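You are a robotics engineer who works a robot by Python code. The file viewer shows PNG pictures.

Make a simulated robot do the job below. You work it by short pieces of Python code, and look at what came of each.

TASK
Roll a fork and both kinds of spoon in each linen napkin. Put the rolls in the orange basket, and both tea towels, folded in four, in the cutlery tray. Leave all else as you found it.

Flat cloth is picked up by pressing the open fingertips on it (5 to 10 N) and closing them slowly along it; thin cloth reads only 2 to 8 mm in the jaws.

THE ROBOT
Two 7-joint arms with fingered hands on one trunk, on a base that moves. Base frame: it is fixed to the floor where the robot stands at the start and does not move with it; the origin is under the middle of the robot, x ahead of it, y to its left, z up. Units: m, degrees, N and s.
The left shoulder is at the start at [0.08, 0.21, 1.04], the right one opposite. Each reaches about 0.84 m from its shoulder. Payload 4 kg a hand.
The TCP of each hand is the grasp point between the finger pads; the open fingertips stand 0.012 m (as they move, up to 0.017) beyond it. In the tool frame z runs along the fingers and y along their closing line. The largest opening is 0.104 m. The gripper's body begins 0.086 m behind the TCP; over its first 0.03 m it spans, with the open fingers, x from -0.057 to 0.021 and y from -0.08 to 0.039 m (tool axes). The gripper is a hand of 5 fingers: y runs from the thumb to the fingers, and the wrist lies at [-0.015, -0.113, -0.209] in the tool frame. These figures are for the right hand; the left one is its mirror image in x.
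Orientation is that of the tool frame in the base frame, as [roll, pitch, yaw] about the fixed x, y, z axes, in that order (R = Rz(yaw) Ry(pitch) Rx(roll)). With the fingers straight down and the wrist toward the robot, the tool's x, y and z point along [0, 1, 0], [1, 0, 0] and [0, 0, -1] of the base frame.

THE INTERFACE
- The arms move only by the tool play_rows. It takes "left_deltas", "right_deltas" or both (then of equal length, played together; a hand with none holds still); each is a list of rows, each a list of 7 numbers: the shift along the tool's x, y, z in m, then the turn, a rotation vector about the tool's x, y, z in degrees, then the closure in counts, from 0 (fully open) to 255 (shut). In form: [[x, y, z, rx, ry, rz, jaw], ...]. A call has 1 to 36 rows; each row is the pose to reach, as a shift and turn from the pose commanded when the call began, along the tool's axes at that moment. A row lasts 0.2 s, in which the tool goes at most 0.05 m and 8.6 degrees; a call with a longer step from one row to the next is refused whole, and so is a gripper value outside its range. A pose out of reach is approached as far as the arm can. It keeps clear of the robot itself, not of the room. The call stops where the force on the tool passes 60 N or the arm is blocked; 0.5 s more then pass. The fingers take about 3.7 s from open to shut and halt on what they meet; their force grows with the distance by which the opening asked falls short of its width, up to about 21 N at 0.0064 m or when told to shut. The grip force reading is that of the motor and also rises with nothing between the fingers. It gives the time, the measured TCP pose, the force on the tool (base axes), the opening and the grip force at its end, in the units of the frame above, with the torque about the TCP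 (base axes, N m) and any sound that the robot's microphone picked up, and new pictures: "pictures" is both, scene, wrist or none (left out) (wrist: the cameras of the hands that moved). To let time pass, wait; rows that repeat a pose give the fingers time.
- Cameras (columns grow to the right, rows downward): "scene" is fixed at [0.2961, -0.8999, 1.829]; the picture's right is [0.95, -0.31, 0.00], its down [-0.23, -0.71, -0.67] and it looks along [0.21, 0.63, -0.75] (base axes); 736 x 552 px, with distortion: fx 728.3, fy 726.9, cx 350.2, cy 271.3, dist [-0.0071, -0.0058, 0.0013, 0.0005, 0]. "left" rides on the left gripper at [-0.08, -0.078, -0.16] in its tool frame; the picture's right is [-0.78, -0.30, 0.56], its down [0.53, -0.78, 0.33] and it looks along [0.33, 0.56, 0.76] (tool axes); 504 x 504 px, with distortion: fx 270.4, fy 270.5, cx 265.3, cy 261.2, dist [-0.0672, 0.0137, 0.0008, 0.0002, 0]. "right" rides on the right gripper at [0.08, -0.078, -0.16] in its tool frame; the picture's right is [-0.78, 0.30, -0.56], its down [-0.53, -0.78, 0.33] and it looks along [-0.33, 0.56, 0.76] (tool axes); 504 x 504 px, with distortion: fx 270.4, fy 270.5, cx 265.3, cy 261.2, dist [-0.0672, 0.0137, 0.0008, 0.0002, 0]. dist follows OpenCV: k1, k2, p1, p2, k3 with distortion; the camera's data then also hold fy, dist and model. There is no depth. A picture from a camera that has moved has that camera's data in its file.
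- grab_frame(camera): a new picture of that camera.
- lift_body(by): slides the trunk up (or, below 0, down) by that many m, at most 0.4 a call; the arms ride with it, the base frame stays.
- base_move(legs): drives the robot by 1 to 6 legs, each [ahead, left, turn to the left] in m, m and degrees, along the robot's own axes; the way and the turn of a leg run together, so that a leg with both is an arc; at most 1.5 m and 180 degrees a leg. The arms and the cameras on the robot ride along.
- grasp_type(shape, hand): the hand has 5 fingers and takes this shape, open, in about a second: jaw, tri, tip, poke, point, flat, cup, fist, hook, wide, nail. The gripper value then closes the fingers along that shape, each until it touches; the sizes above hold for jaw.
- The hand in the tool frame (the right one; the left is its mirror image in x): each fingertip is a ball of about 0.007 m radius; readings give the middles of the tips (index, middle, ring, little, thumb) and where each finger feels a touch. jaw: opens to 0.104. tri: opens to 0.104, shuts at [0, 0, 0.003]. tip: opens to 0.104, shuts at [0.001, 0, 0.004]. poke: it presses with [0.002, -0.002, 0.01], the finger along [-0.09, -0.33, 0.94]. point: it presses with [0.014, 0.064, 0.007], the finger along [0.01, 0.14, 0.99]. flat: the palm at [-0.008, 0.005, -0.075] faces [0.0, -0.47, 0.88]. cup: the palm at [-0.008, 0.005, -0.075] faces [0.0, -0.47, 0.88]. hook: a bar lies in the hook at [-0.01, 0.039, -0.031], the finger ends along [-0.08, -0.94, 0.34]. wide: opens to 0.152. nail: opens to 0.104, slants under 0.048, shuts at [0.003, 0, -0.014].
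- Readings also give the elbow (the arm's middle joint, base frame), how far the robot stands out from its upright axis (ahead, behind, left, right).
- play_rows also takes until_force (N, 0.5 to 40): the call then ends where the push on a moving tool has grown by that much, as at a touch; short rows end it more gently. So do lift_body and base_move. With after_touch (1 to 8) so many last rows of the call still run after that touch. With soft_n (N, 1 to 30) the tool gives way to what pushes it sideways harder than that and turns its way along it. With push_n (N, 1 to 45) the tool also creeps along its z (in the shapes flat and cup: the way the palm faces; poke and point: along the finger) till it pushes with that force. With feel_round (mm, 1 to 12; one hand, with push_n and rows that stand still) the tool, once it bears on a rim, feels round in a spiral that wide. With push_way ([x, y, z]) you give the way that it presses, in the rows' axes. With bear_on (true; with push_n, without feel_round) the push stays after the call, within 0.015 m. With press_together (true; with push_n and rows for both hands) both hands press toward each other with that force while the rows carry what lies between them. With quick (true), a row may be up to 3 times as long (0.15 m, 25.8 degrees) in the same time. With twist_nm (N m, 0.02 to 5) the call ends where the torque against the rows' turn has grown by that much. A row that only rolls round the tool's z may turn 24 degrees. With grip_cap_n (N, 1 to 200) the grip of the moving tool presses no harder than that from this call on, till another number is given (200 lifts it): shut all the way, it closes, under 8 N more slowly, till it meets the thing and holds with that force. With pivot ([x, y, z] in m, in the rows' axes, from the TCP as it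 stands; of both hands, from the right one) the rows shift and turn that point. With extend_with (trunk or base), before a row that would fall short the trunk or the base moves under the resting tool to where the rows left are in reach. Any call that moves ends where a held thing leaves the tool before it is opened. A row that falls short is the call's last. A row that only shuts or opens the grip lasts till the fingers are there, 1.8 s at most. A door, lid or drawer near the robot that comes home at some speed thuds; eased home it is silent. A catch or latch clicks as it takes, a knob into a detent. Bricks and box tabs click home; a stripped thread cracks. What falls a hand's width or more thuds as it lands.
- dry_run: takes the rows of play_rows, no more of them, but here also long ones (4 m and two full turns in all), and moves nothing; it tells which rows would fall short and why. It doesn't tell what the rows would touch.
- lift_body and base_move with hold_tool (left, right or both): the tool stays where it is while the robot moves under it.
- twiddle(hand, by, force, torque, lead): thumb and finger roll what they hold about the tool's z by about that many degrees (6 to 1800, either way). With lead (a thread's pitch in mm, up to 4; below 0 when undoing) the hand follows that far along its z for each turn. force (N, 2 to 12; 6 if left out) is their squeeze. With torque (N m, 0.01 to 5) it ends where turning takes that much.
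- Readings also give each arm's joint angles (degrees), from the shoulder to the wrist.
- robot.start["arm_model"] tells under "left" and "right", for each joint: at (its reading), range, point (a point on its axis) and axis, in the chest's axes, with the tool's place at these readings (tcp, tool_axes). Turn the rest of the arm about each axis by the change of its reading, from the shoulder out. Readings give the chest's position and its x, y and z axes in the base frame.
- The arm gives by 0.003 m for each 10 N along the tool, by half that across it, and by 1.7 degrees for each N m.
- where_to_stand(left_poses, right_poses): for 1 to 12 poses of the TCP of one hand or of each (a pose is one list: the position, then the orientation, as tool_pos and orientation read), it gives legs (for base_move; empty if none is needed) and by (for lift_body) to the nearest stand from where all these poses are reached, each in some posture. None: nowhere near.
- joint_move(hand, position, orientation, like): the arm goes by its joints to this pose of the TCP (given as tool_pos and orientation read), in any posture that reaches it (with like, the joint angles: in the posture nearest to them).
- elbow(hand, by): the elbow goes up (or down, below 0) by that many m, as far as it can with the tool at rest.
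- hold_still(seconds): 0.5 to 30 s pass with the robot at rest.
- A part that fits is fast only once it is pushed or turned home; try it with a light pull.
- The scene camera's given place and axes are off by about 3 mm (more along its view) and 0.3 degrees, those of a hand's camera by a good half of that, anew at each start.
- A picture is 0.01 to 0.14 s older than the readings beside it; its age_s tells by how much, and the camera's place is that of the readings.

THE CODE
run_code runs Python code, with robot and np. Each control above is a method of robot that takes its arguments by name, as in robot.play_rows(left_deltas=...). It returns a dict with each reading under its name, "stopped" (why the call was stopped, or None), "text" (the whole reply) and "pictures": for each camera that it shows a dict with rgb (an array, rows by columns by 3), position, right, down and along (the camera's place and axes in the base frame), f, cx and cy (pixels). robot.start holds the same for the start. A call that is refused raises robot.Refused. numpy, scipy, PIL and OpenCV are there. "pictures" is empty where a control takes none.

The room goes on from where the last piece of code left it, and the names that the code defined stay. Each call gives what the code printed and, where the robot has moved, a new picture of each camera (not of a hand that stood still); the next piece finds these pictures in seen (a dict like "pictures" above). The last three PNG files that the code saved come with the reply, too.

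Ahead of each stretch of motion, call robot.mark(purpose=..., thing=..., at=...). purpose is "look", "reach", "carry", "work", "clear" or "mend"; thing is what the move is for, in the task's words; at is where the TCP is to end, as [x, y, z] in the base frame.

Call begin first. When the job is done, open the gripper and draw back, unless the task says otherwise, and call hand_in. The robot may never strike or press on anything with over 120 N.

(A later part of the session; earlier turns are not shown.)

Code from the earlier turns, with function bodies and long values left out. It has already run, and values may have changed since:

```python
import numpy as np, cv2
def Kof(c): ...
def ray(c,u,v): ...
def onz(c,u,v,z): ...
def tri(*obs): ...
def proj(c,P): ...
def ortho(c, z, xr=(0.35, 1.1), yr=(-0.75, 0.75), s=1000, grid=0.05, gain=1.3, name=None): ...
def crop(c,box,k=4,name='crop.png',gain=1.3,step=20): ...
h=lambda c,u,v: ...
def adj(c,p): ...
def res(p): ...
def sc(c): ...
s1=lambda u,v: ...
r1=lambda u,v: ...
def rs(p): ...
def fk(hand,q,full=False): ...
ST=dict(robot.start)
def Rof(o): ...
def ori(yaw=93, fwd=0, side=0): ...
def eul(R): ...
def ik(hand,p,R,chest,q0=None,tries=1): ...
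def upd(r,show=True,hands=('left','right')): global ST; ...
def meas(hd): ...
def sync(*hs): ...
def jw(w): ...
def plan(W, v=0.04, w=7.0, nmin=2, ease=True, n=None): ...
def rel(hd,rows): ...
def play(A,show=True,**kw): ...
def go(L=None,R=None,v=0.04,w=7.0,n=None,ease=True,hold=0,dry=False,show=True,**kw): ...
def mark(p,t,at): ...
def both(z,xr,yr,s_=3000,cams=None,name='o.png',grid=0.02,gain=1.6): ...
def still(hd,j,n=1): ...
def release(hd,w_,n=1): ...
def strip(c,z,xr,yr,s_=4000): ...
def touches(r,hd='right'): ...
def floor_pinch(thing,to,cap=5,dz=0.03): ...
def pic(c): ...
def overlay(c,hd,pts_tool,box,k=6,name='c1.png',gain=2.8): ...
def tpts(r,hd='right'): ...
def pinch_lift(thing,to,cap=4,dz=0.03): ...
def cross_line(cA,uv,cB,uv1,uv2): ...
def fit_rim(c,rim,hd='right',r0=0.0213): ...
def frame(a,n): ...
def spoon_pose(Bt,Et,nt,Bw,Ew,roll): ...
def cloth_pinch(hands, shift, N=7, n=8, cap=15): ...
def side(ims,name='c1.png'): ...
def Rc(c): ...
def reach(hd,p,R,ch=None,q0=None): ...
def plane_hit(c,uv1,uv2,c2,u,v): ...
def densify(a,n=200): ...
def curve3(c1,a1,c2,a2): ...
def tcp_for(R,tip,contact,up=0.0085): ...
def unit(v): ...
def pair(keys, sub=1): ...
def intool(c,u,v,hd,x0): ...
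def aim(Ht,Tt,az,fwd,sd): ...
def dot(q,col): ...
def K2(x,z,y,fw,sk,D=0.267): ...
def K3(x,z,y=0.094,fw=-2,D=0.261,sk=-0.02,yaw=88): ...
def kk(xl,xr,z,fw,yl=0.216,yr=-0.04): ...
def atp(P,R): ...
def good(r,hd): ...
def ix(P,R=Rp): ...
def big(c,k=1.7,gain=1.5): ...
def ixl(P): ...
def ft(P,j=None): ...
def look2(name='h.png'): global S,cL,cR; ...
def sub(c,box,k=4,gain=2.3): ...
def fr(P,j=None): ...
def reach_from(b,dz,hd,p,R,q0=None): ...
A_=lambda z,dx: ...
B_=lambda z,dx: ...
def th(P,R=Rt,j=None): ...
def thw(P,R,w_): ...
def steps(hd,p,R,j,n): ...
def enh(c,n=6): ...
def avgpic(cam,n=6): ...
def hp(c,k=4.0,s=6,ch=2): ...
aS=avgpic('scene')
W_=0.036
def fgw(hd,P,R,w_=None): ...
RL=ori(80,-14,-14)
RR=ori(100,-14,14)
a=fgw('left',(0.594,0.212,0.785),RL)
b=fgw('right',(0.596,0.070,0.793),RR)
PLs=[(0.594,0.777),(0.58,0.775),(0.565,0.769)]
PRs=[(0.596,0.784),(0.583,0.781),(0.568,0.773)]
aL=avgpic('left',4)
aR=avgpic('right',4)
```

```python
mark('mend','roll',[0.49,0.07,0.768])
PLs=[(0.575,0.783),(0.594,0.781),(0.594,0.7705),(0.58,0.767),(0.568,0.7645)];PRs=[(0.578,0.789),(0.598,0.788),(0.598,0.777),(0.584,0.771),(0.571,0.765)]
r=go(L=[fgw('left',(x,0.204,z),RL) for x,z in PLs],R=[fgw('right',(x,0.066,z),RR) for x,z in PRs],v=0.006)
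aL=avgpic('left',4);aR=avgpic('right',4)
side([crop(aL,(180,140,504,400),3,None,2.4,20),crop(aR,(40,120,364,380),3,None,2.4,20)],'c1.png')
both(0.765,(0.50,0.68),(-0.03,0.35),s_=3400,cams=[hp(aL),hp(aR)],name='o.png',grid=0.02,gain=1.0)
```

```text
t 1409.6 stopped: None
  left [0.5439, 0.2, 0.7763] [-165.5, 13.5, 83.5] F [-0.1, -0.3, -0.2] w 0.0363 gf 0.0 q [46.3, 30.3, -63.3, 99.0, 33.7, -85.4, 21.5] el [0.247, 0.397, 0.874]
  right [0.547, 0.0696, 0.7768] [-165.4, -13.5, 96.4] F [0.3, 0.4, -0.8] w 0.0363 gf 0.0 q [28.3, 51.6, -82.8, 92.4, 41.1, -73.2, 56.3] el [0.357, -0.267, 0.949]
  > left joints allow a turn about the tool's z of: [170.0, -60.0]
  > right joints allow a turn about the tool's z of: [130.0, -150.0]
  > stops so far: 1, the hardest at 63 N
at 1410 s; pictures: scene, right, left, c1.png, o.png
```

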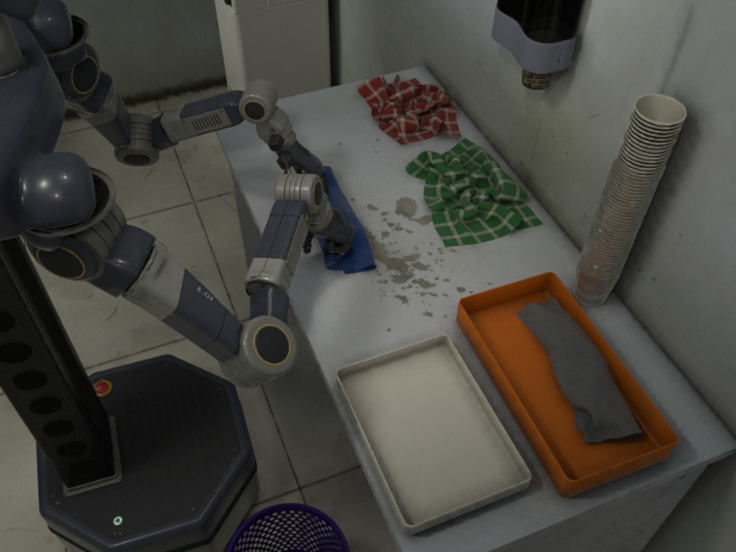

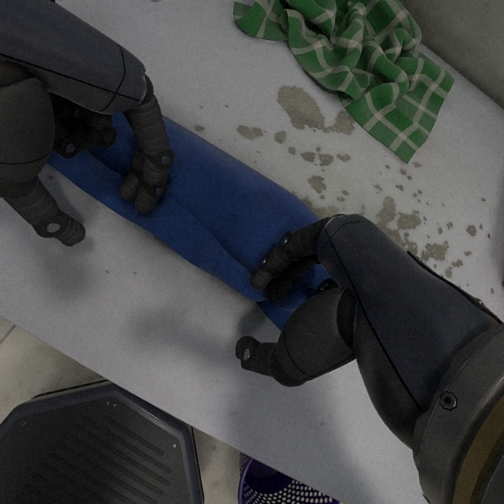

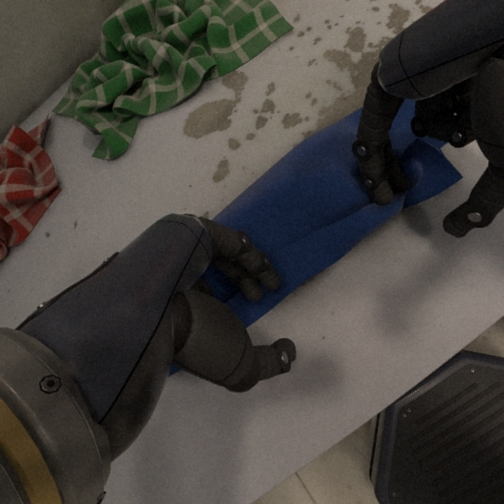

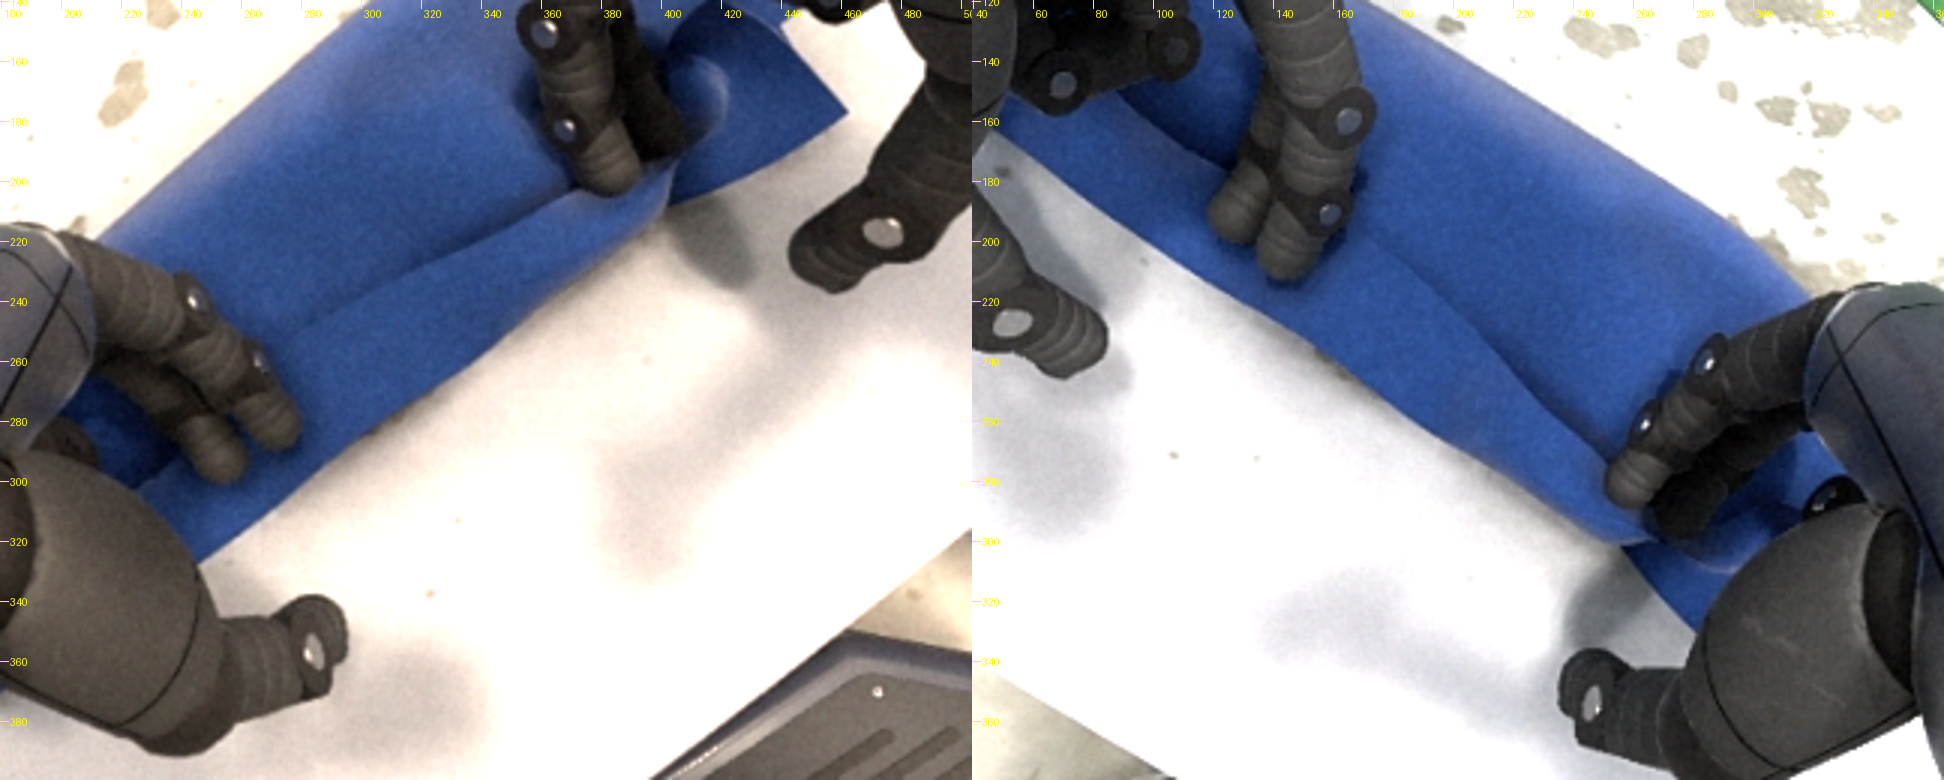

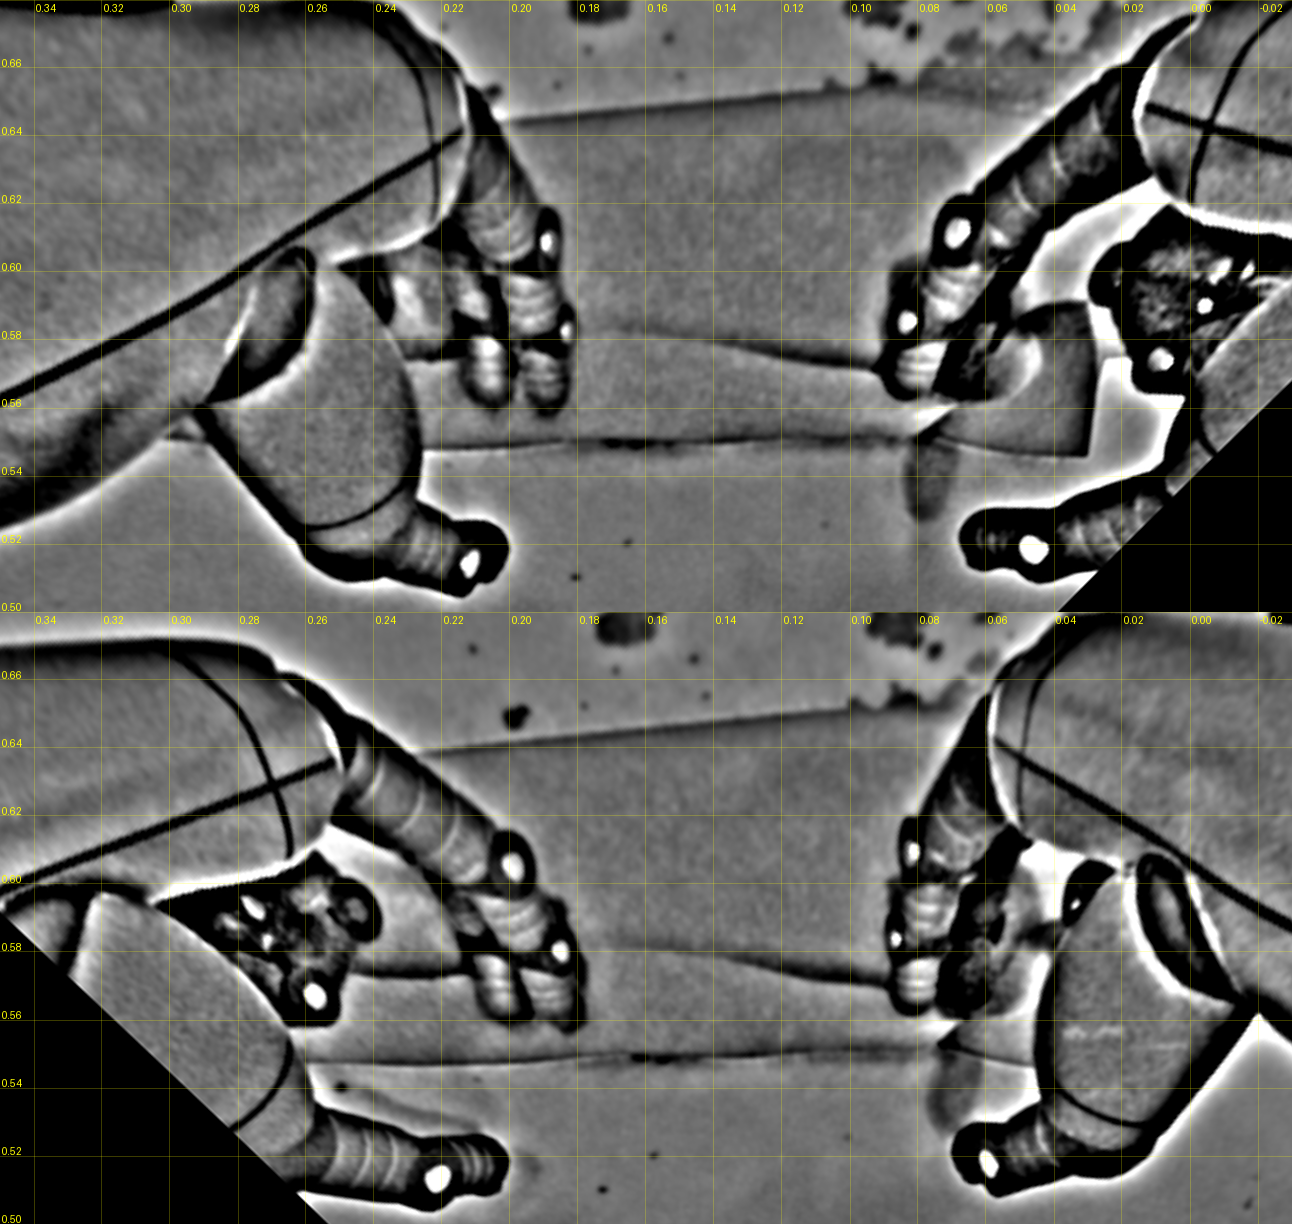

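```python
mark('work','roll',[0.48,0.07,0.773])
PLs=[(0.556,0.7625),(0.53,0.7615),(0.503,0.761)];PRs=[(0.558,0.763),(0.53,0.762),(0.503,0.7615)]
r=go(L=[fgw('left',(x,0.204,z),RL) for x,z in PLs],R=[fgw('right',(x,0.066,z),RR) for x,z in PRs],v=0.008)
aL=avgpic('left',4);aR=avgpic('right',4)
side([crop(aL,(180,40,504,400),3,None,2.4,20),crop(aR,(0,20,324,380),3,None,2.4,20)],'c1.png')
both(0.757,(0.46,0.68),(-0.03,0.35),s_=3400,cams=[hp(aL),hp(aR)],name='o.png',grid=0.02,gain=1.0)
```

```text
t 1412.7 stopped: None
  left [0.4791, 0.1996, 0.7727] [-165.5, 13.5, 83.5] F [-0.1, 0.8, -0.2] w 0.0363 gf 0.1 q [62.2, 15.4, -72.4, 111.9, 24.5, -90.8, 14.9] el [0.179, 0.355, 0.847]
  right [0.4784, 0.0698, 0.7738] [-165.4, -13.5, 96.4] F [0.4, -0.8, -0.9] w 0.0363 gf 0.1 q [35.2, 45.7, -90.8, 105.6, 33.4, -77.8, 63.2] el [0.325, -0.279, 0.929]
  > left joints allow a turn about the tool's z of: [200.0, -50.0]
  > right joints allow a turn about the tool's z of: [120.0, -210.0]
  > stops so far: 1, the hardest at 63 N
at 1413 s; pictures: scene, right, left, c1.png, o.png
```

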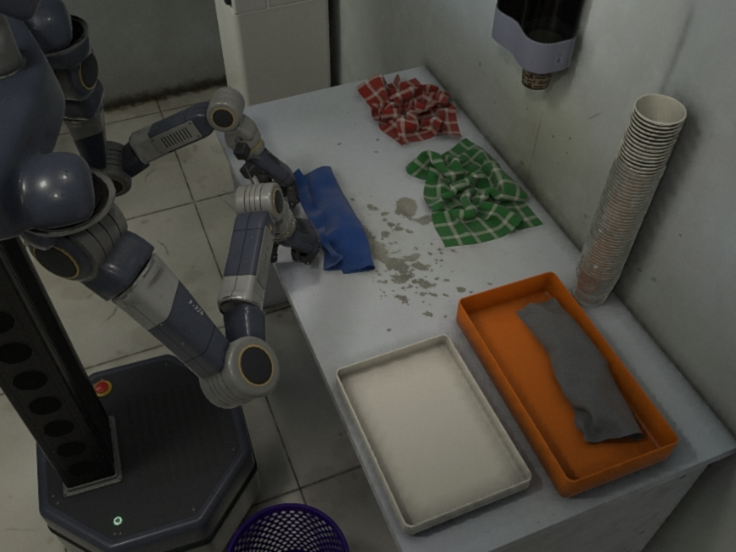

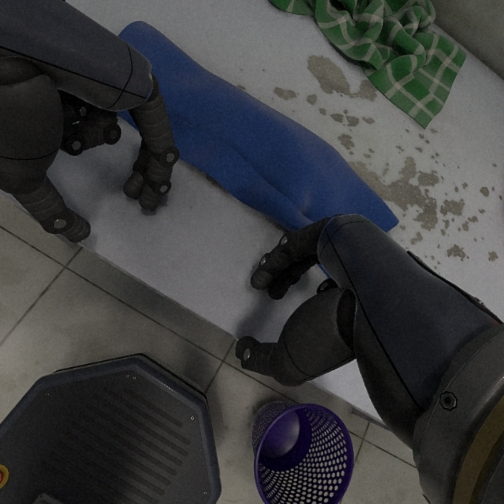

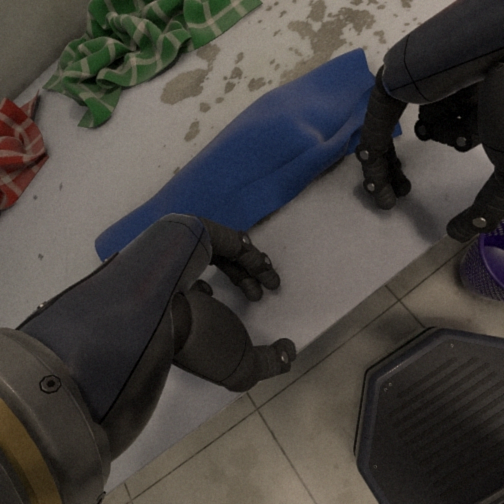

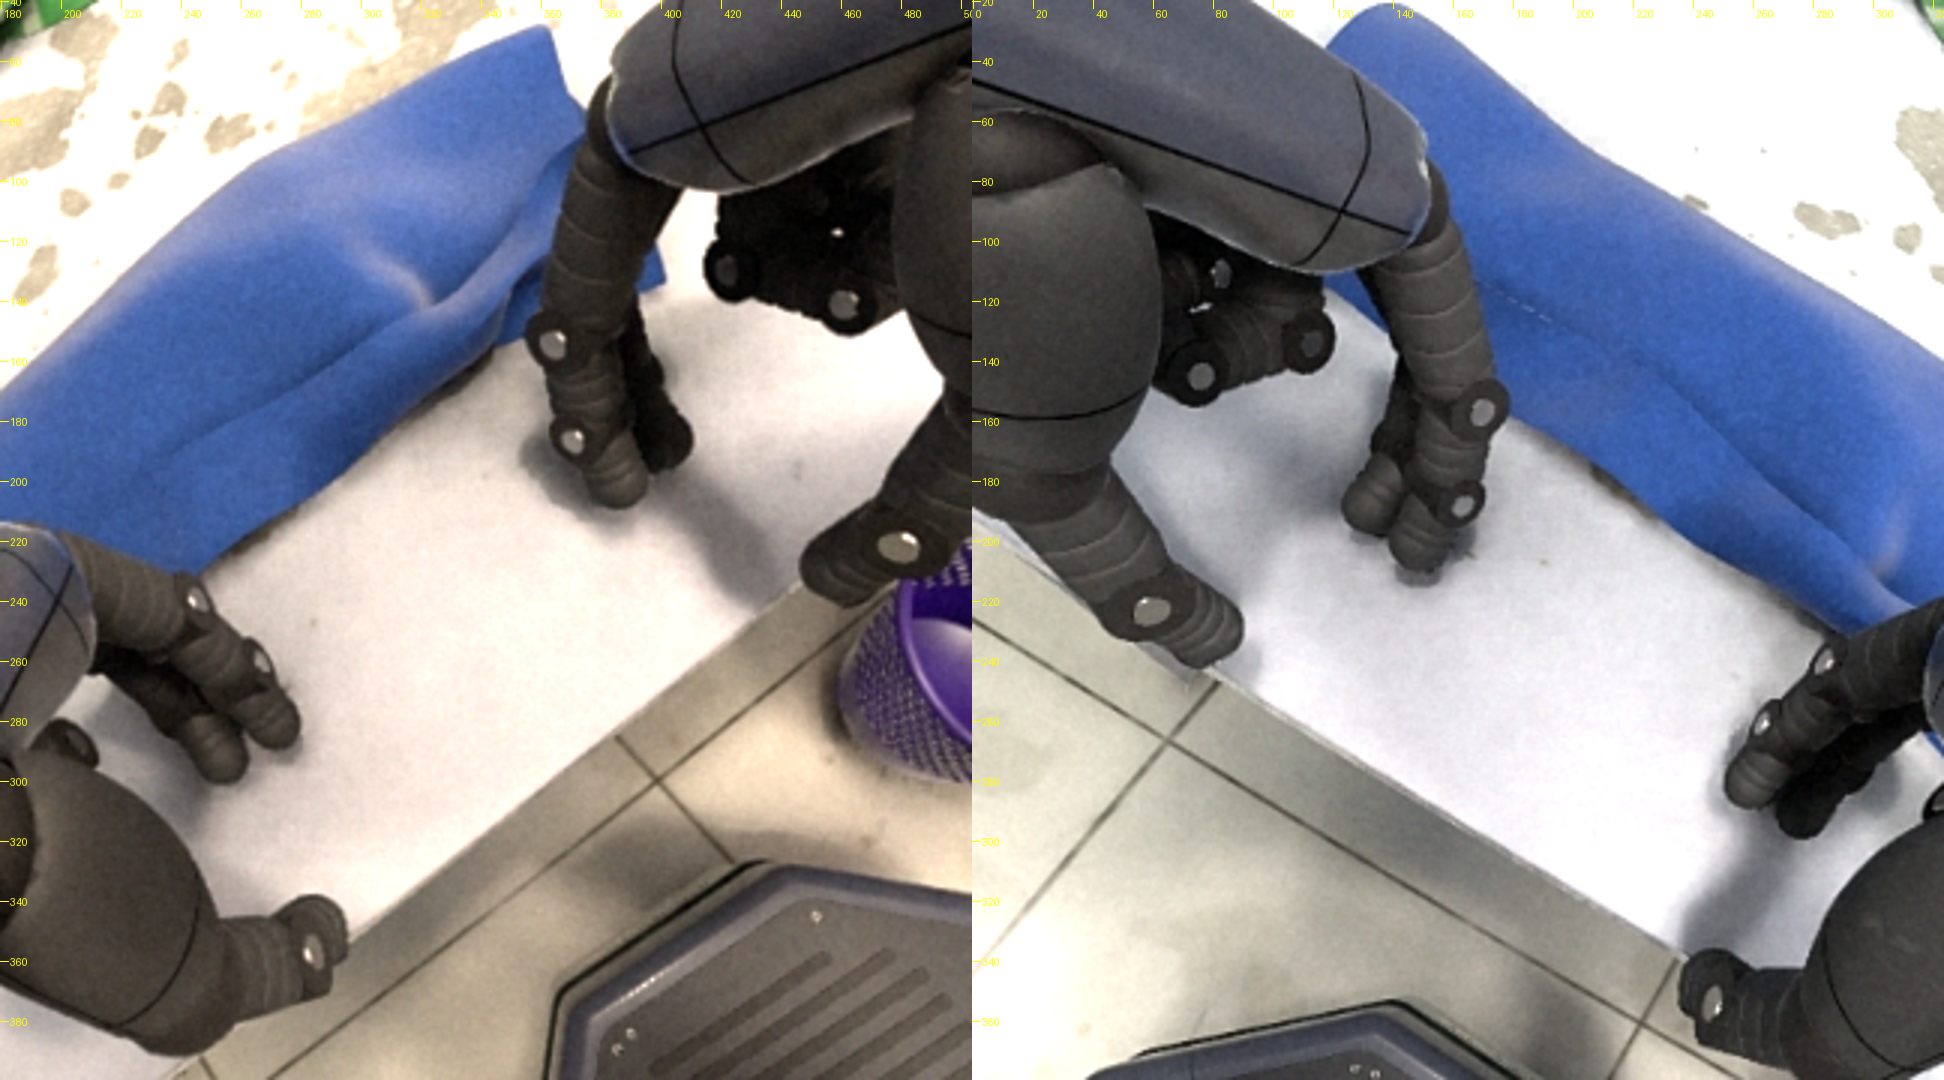

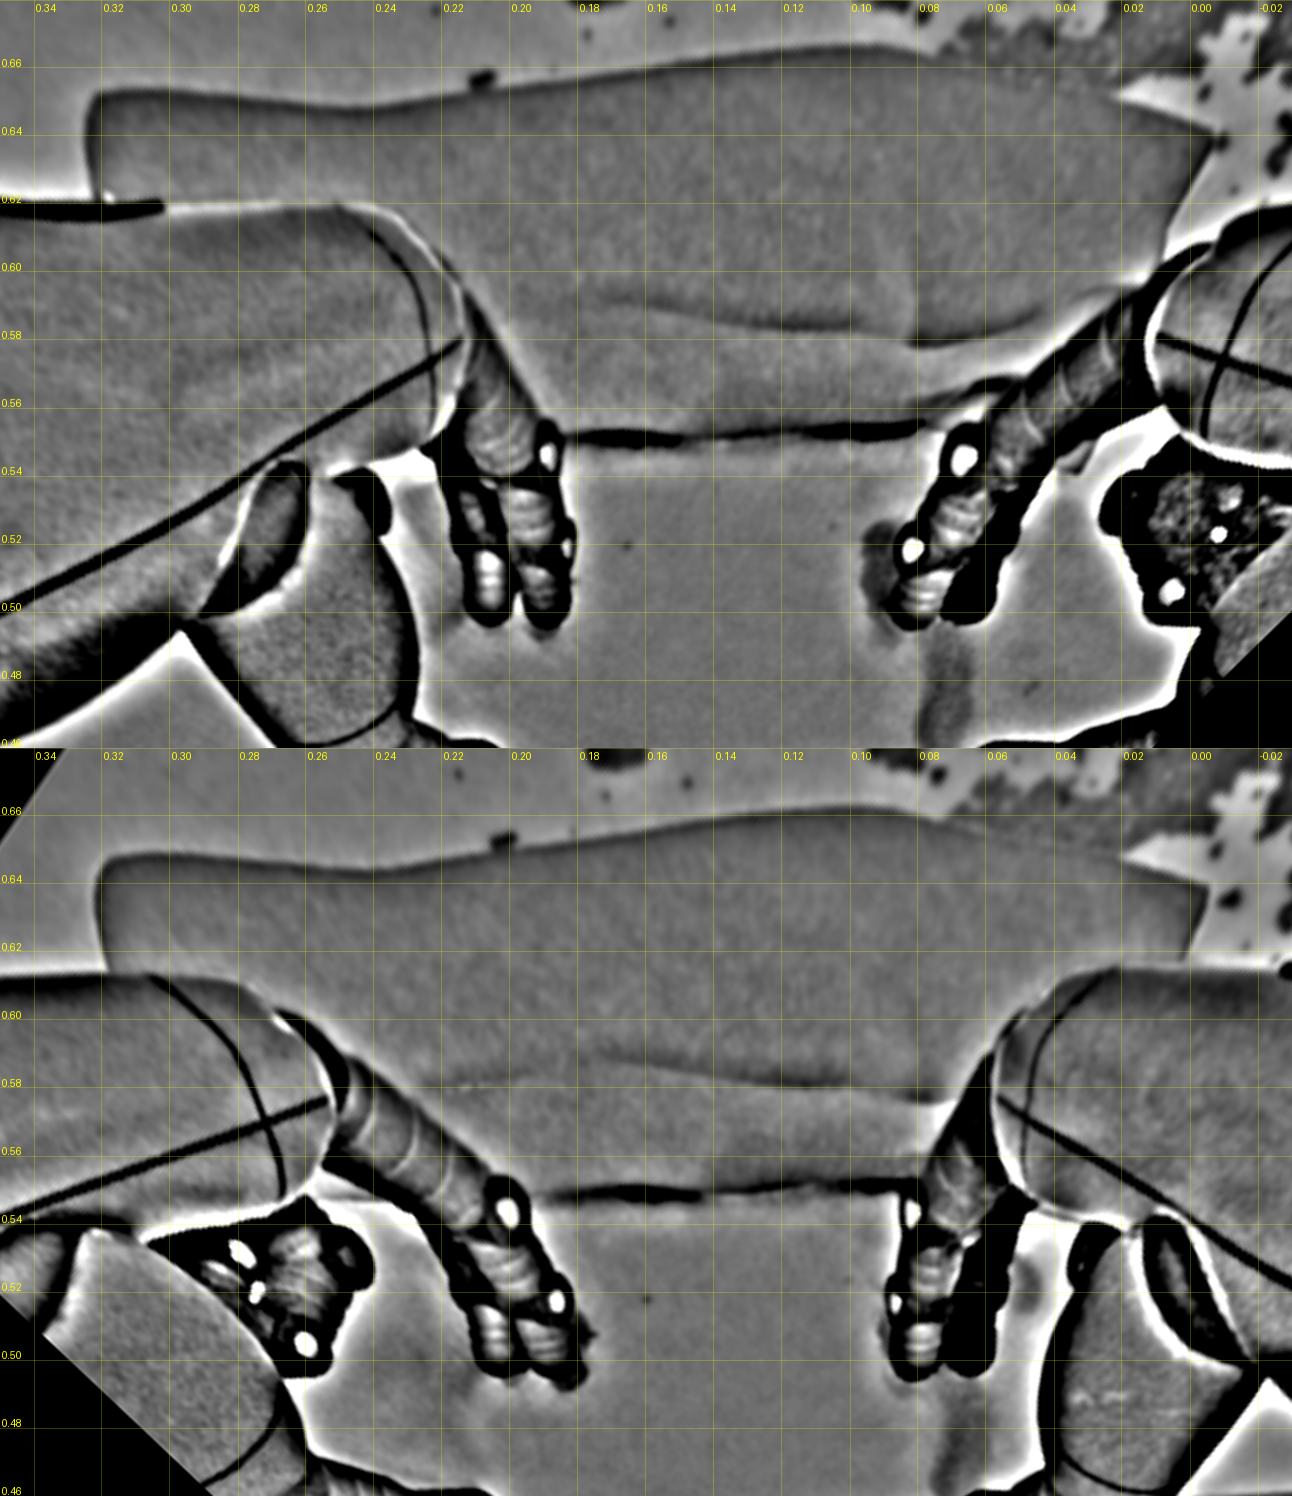

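```python
RL=ori(88,-14,0);RR=ori(92,-14,0)
def fg2(P,R): return (np.array(P,float)-R.apply([0,W_/2+0.007,0.004]),R,jw(W_))
mark('mend','roll',[0.56,0.04,0.79])
r=go(L=[fg2((0.52,0.225,0.79),ori(83,-14,-9)),fg2((0.575,0.28,0.79),RL)],R=[fg2((0.525,0.058,0.79),ori(97,-14,9)),fg2((0.585,0.042,0.79),RR)],v=0.015)
aL=avgpic('left',4);aR=avgpic('right',4);aS=avgpic('scene',4)
side([crop(aL,(180,140,504,400),3,None,2.4,20),crop(aR,(40,120,364,380),3,None,2.4,20)],'c1.png')
both(0.763,(0.50,0.68),(-0.03,0.35),s_=3400,cams=[hp(aL),hp(aR),hp(aS,s=4)],name='o.png',grid=0.02,gain=1.0)
```

```text
t 1415.1 stopped: None
  left [0.5523, 0.2804, 0.8] [-166.3, 0.1, 88.1] F [-1.1, -0.3, -1.0] w 0.0363 gf 0.1 q [50.1, 35.9, -63.8, 102.2, 26.4, -93.4, 21.3] el [0.255, 0.422, 0.889]
  right [0.5612, 0.0416, 0.7999] [-165.5, -0.1, 91.8] F [-1.8, 0.1, -0.3] w 0.0363 gf 0.0 q [21.4, 58.4, -80.8, 91.0, 38.2, -87.6, 61.8] el [0.39, -0.25, 0.978]
  > left joints allow a turn about the tool's z of: [180.0, -50.0]
  > right joints allow a turn about the tool's z of: [110.0, -150.0]
  > stops so far: 1, the hardest at 63 N
at 1415 s; pictures: scene, right, left, c1.png, o.png
```

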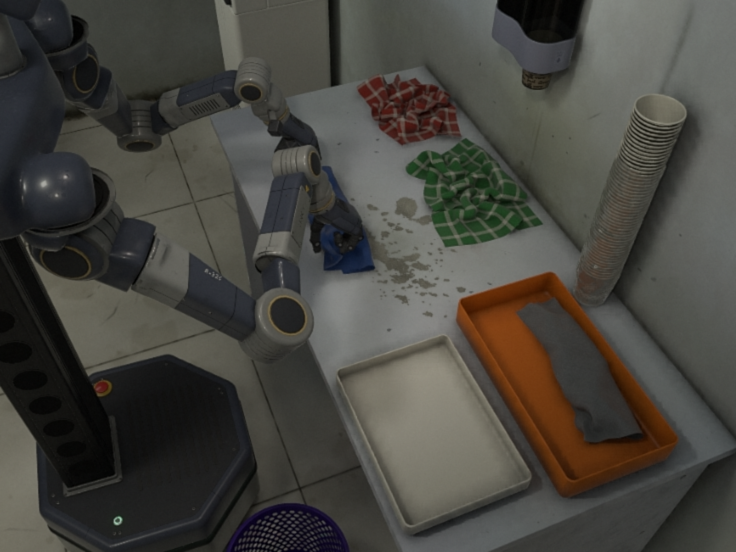

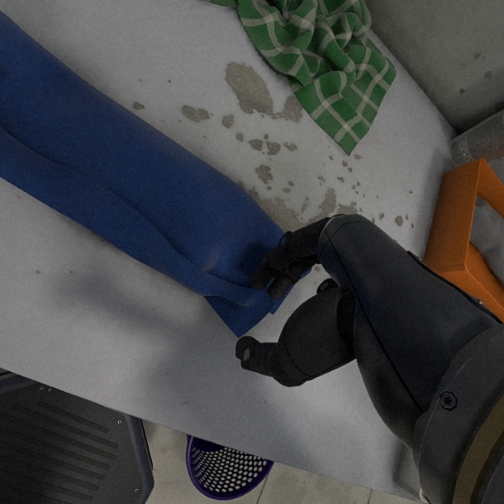

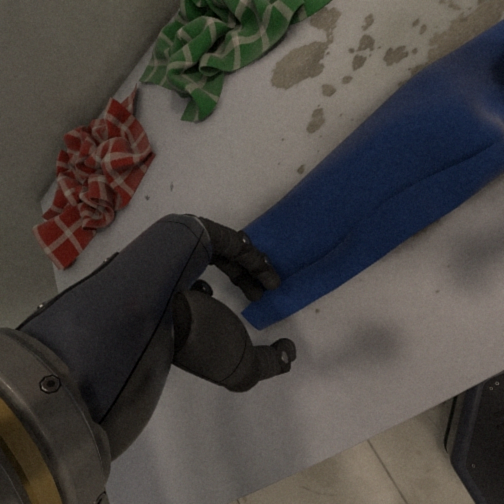

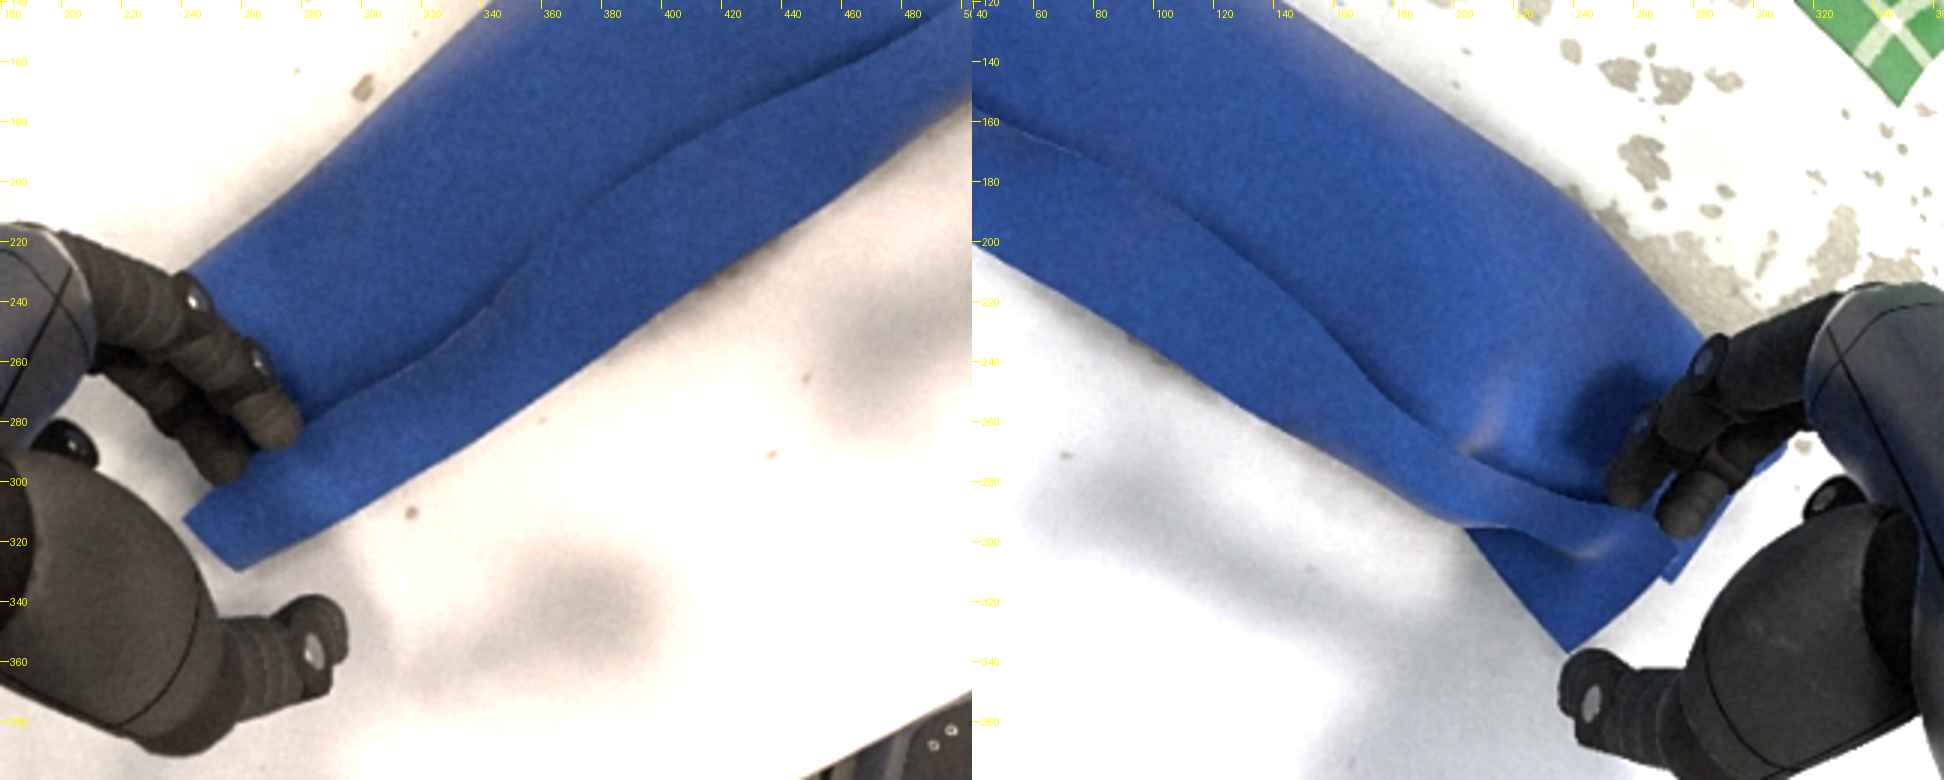

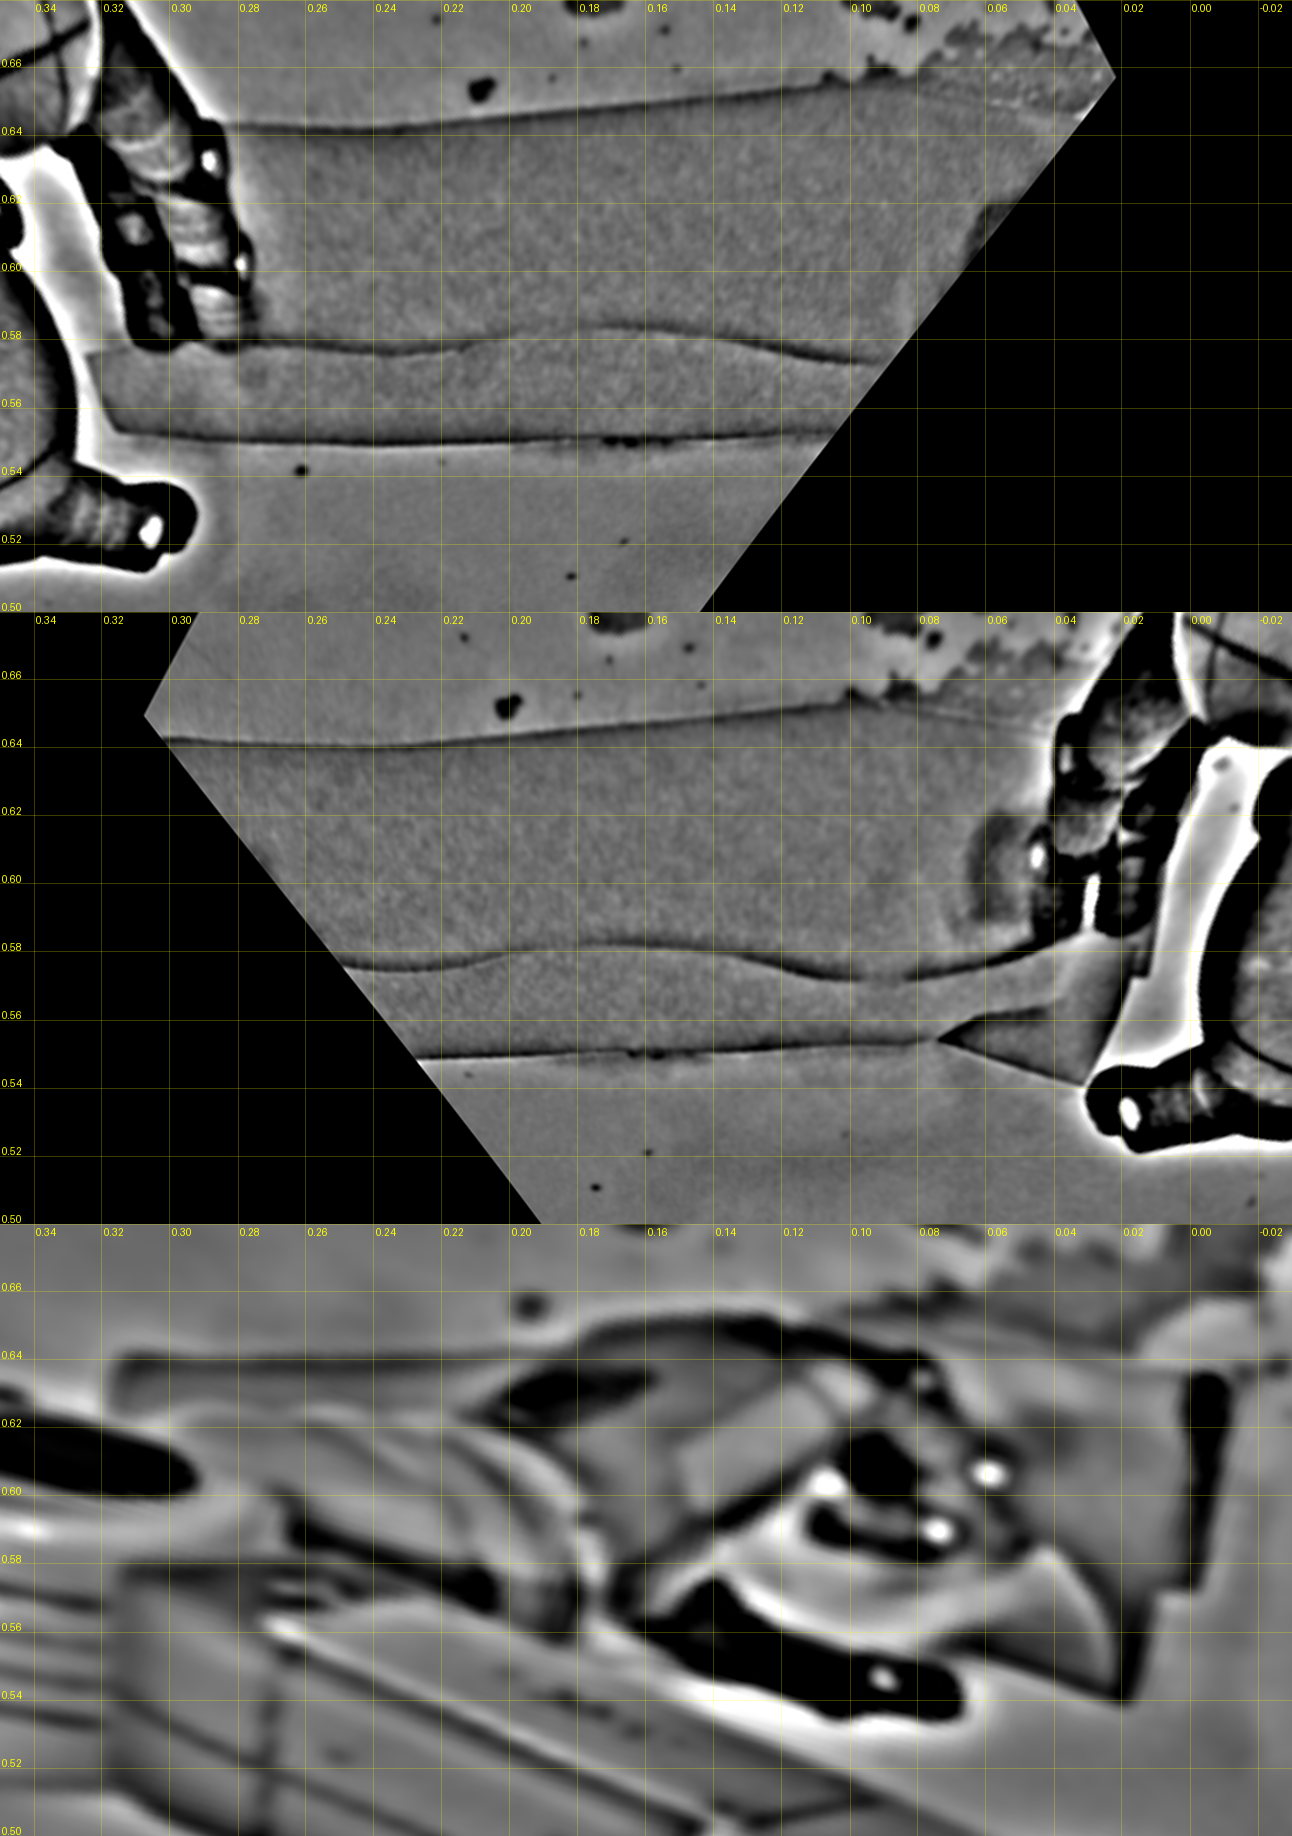

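```python
PLs=[(0.573,0.775),(0.572,0.7595),(0.56,0.7593),(0.545,0.759),(0.53,0.7585)];PRs=[(0.598,0.783),(0.598,0.768),(0.580,0.766),(0.56,0.764),(0.535,0.7605)]
r=go(L=[fg2((x,0.283,z),RL) for x,z in PLs],R=[fg2((x,0.046,z),RR) for x,z in PRs],v=0.007)
aL=avgpic('left',4);aR=avgpic('right',4);aS=avgpic('scene',4)
side([crop(aL,(180,100,504,400),3,None,2.4,20),crop(aR,(40,80,364,380),3,None,2.4,20)],'c1.png')
both(0.760,(0.48,0.68),(-0.03,0.35),s_=3400,cams=[hp(aL),hp(aR)],name='o.png',grid=0.02,gain=1.0)
```

```text
t 1418.5 stopped: None
  left [0.5069, 0.2835, 0.7678] [-166.3, 0.1, 88.1] F [0.1, -1.0, 1.0] w 0.0363 gf 0.1 q [64.0, 23.4, -73.1, 108.9, 18.2, -91.3, 14.9] el [0.194, 0.392, 0.86]
  right [0.5111, 0.0459, 0.7704] [-165.6, -0.1, 91.8] F [0.1, 0.8, 0.0] w 0.0363 gf 0.1 q [24.7, 51.9, -87.3, 98.4, 31.4, -88.5, 67.5] el [0.366, -0.256, 0.952]
  > left joints allow a turn about the tool's z of: [200.0, -50.0]
  > right joints allow a turn about the tool's z of: [130.0, -200.0]
  > stops so far: 1, the hardest at 63 N
at 1419 s; pictures: scene, right, left, c1.png, o.png
```

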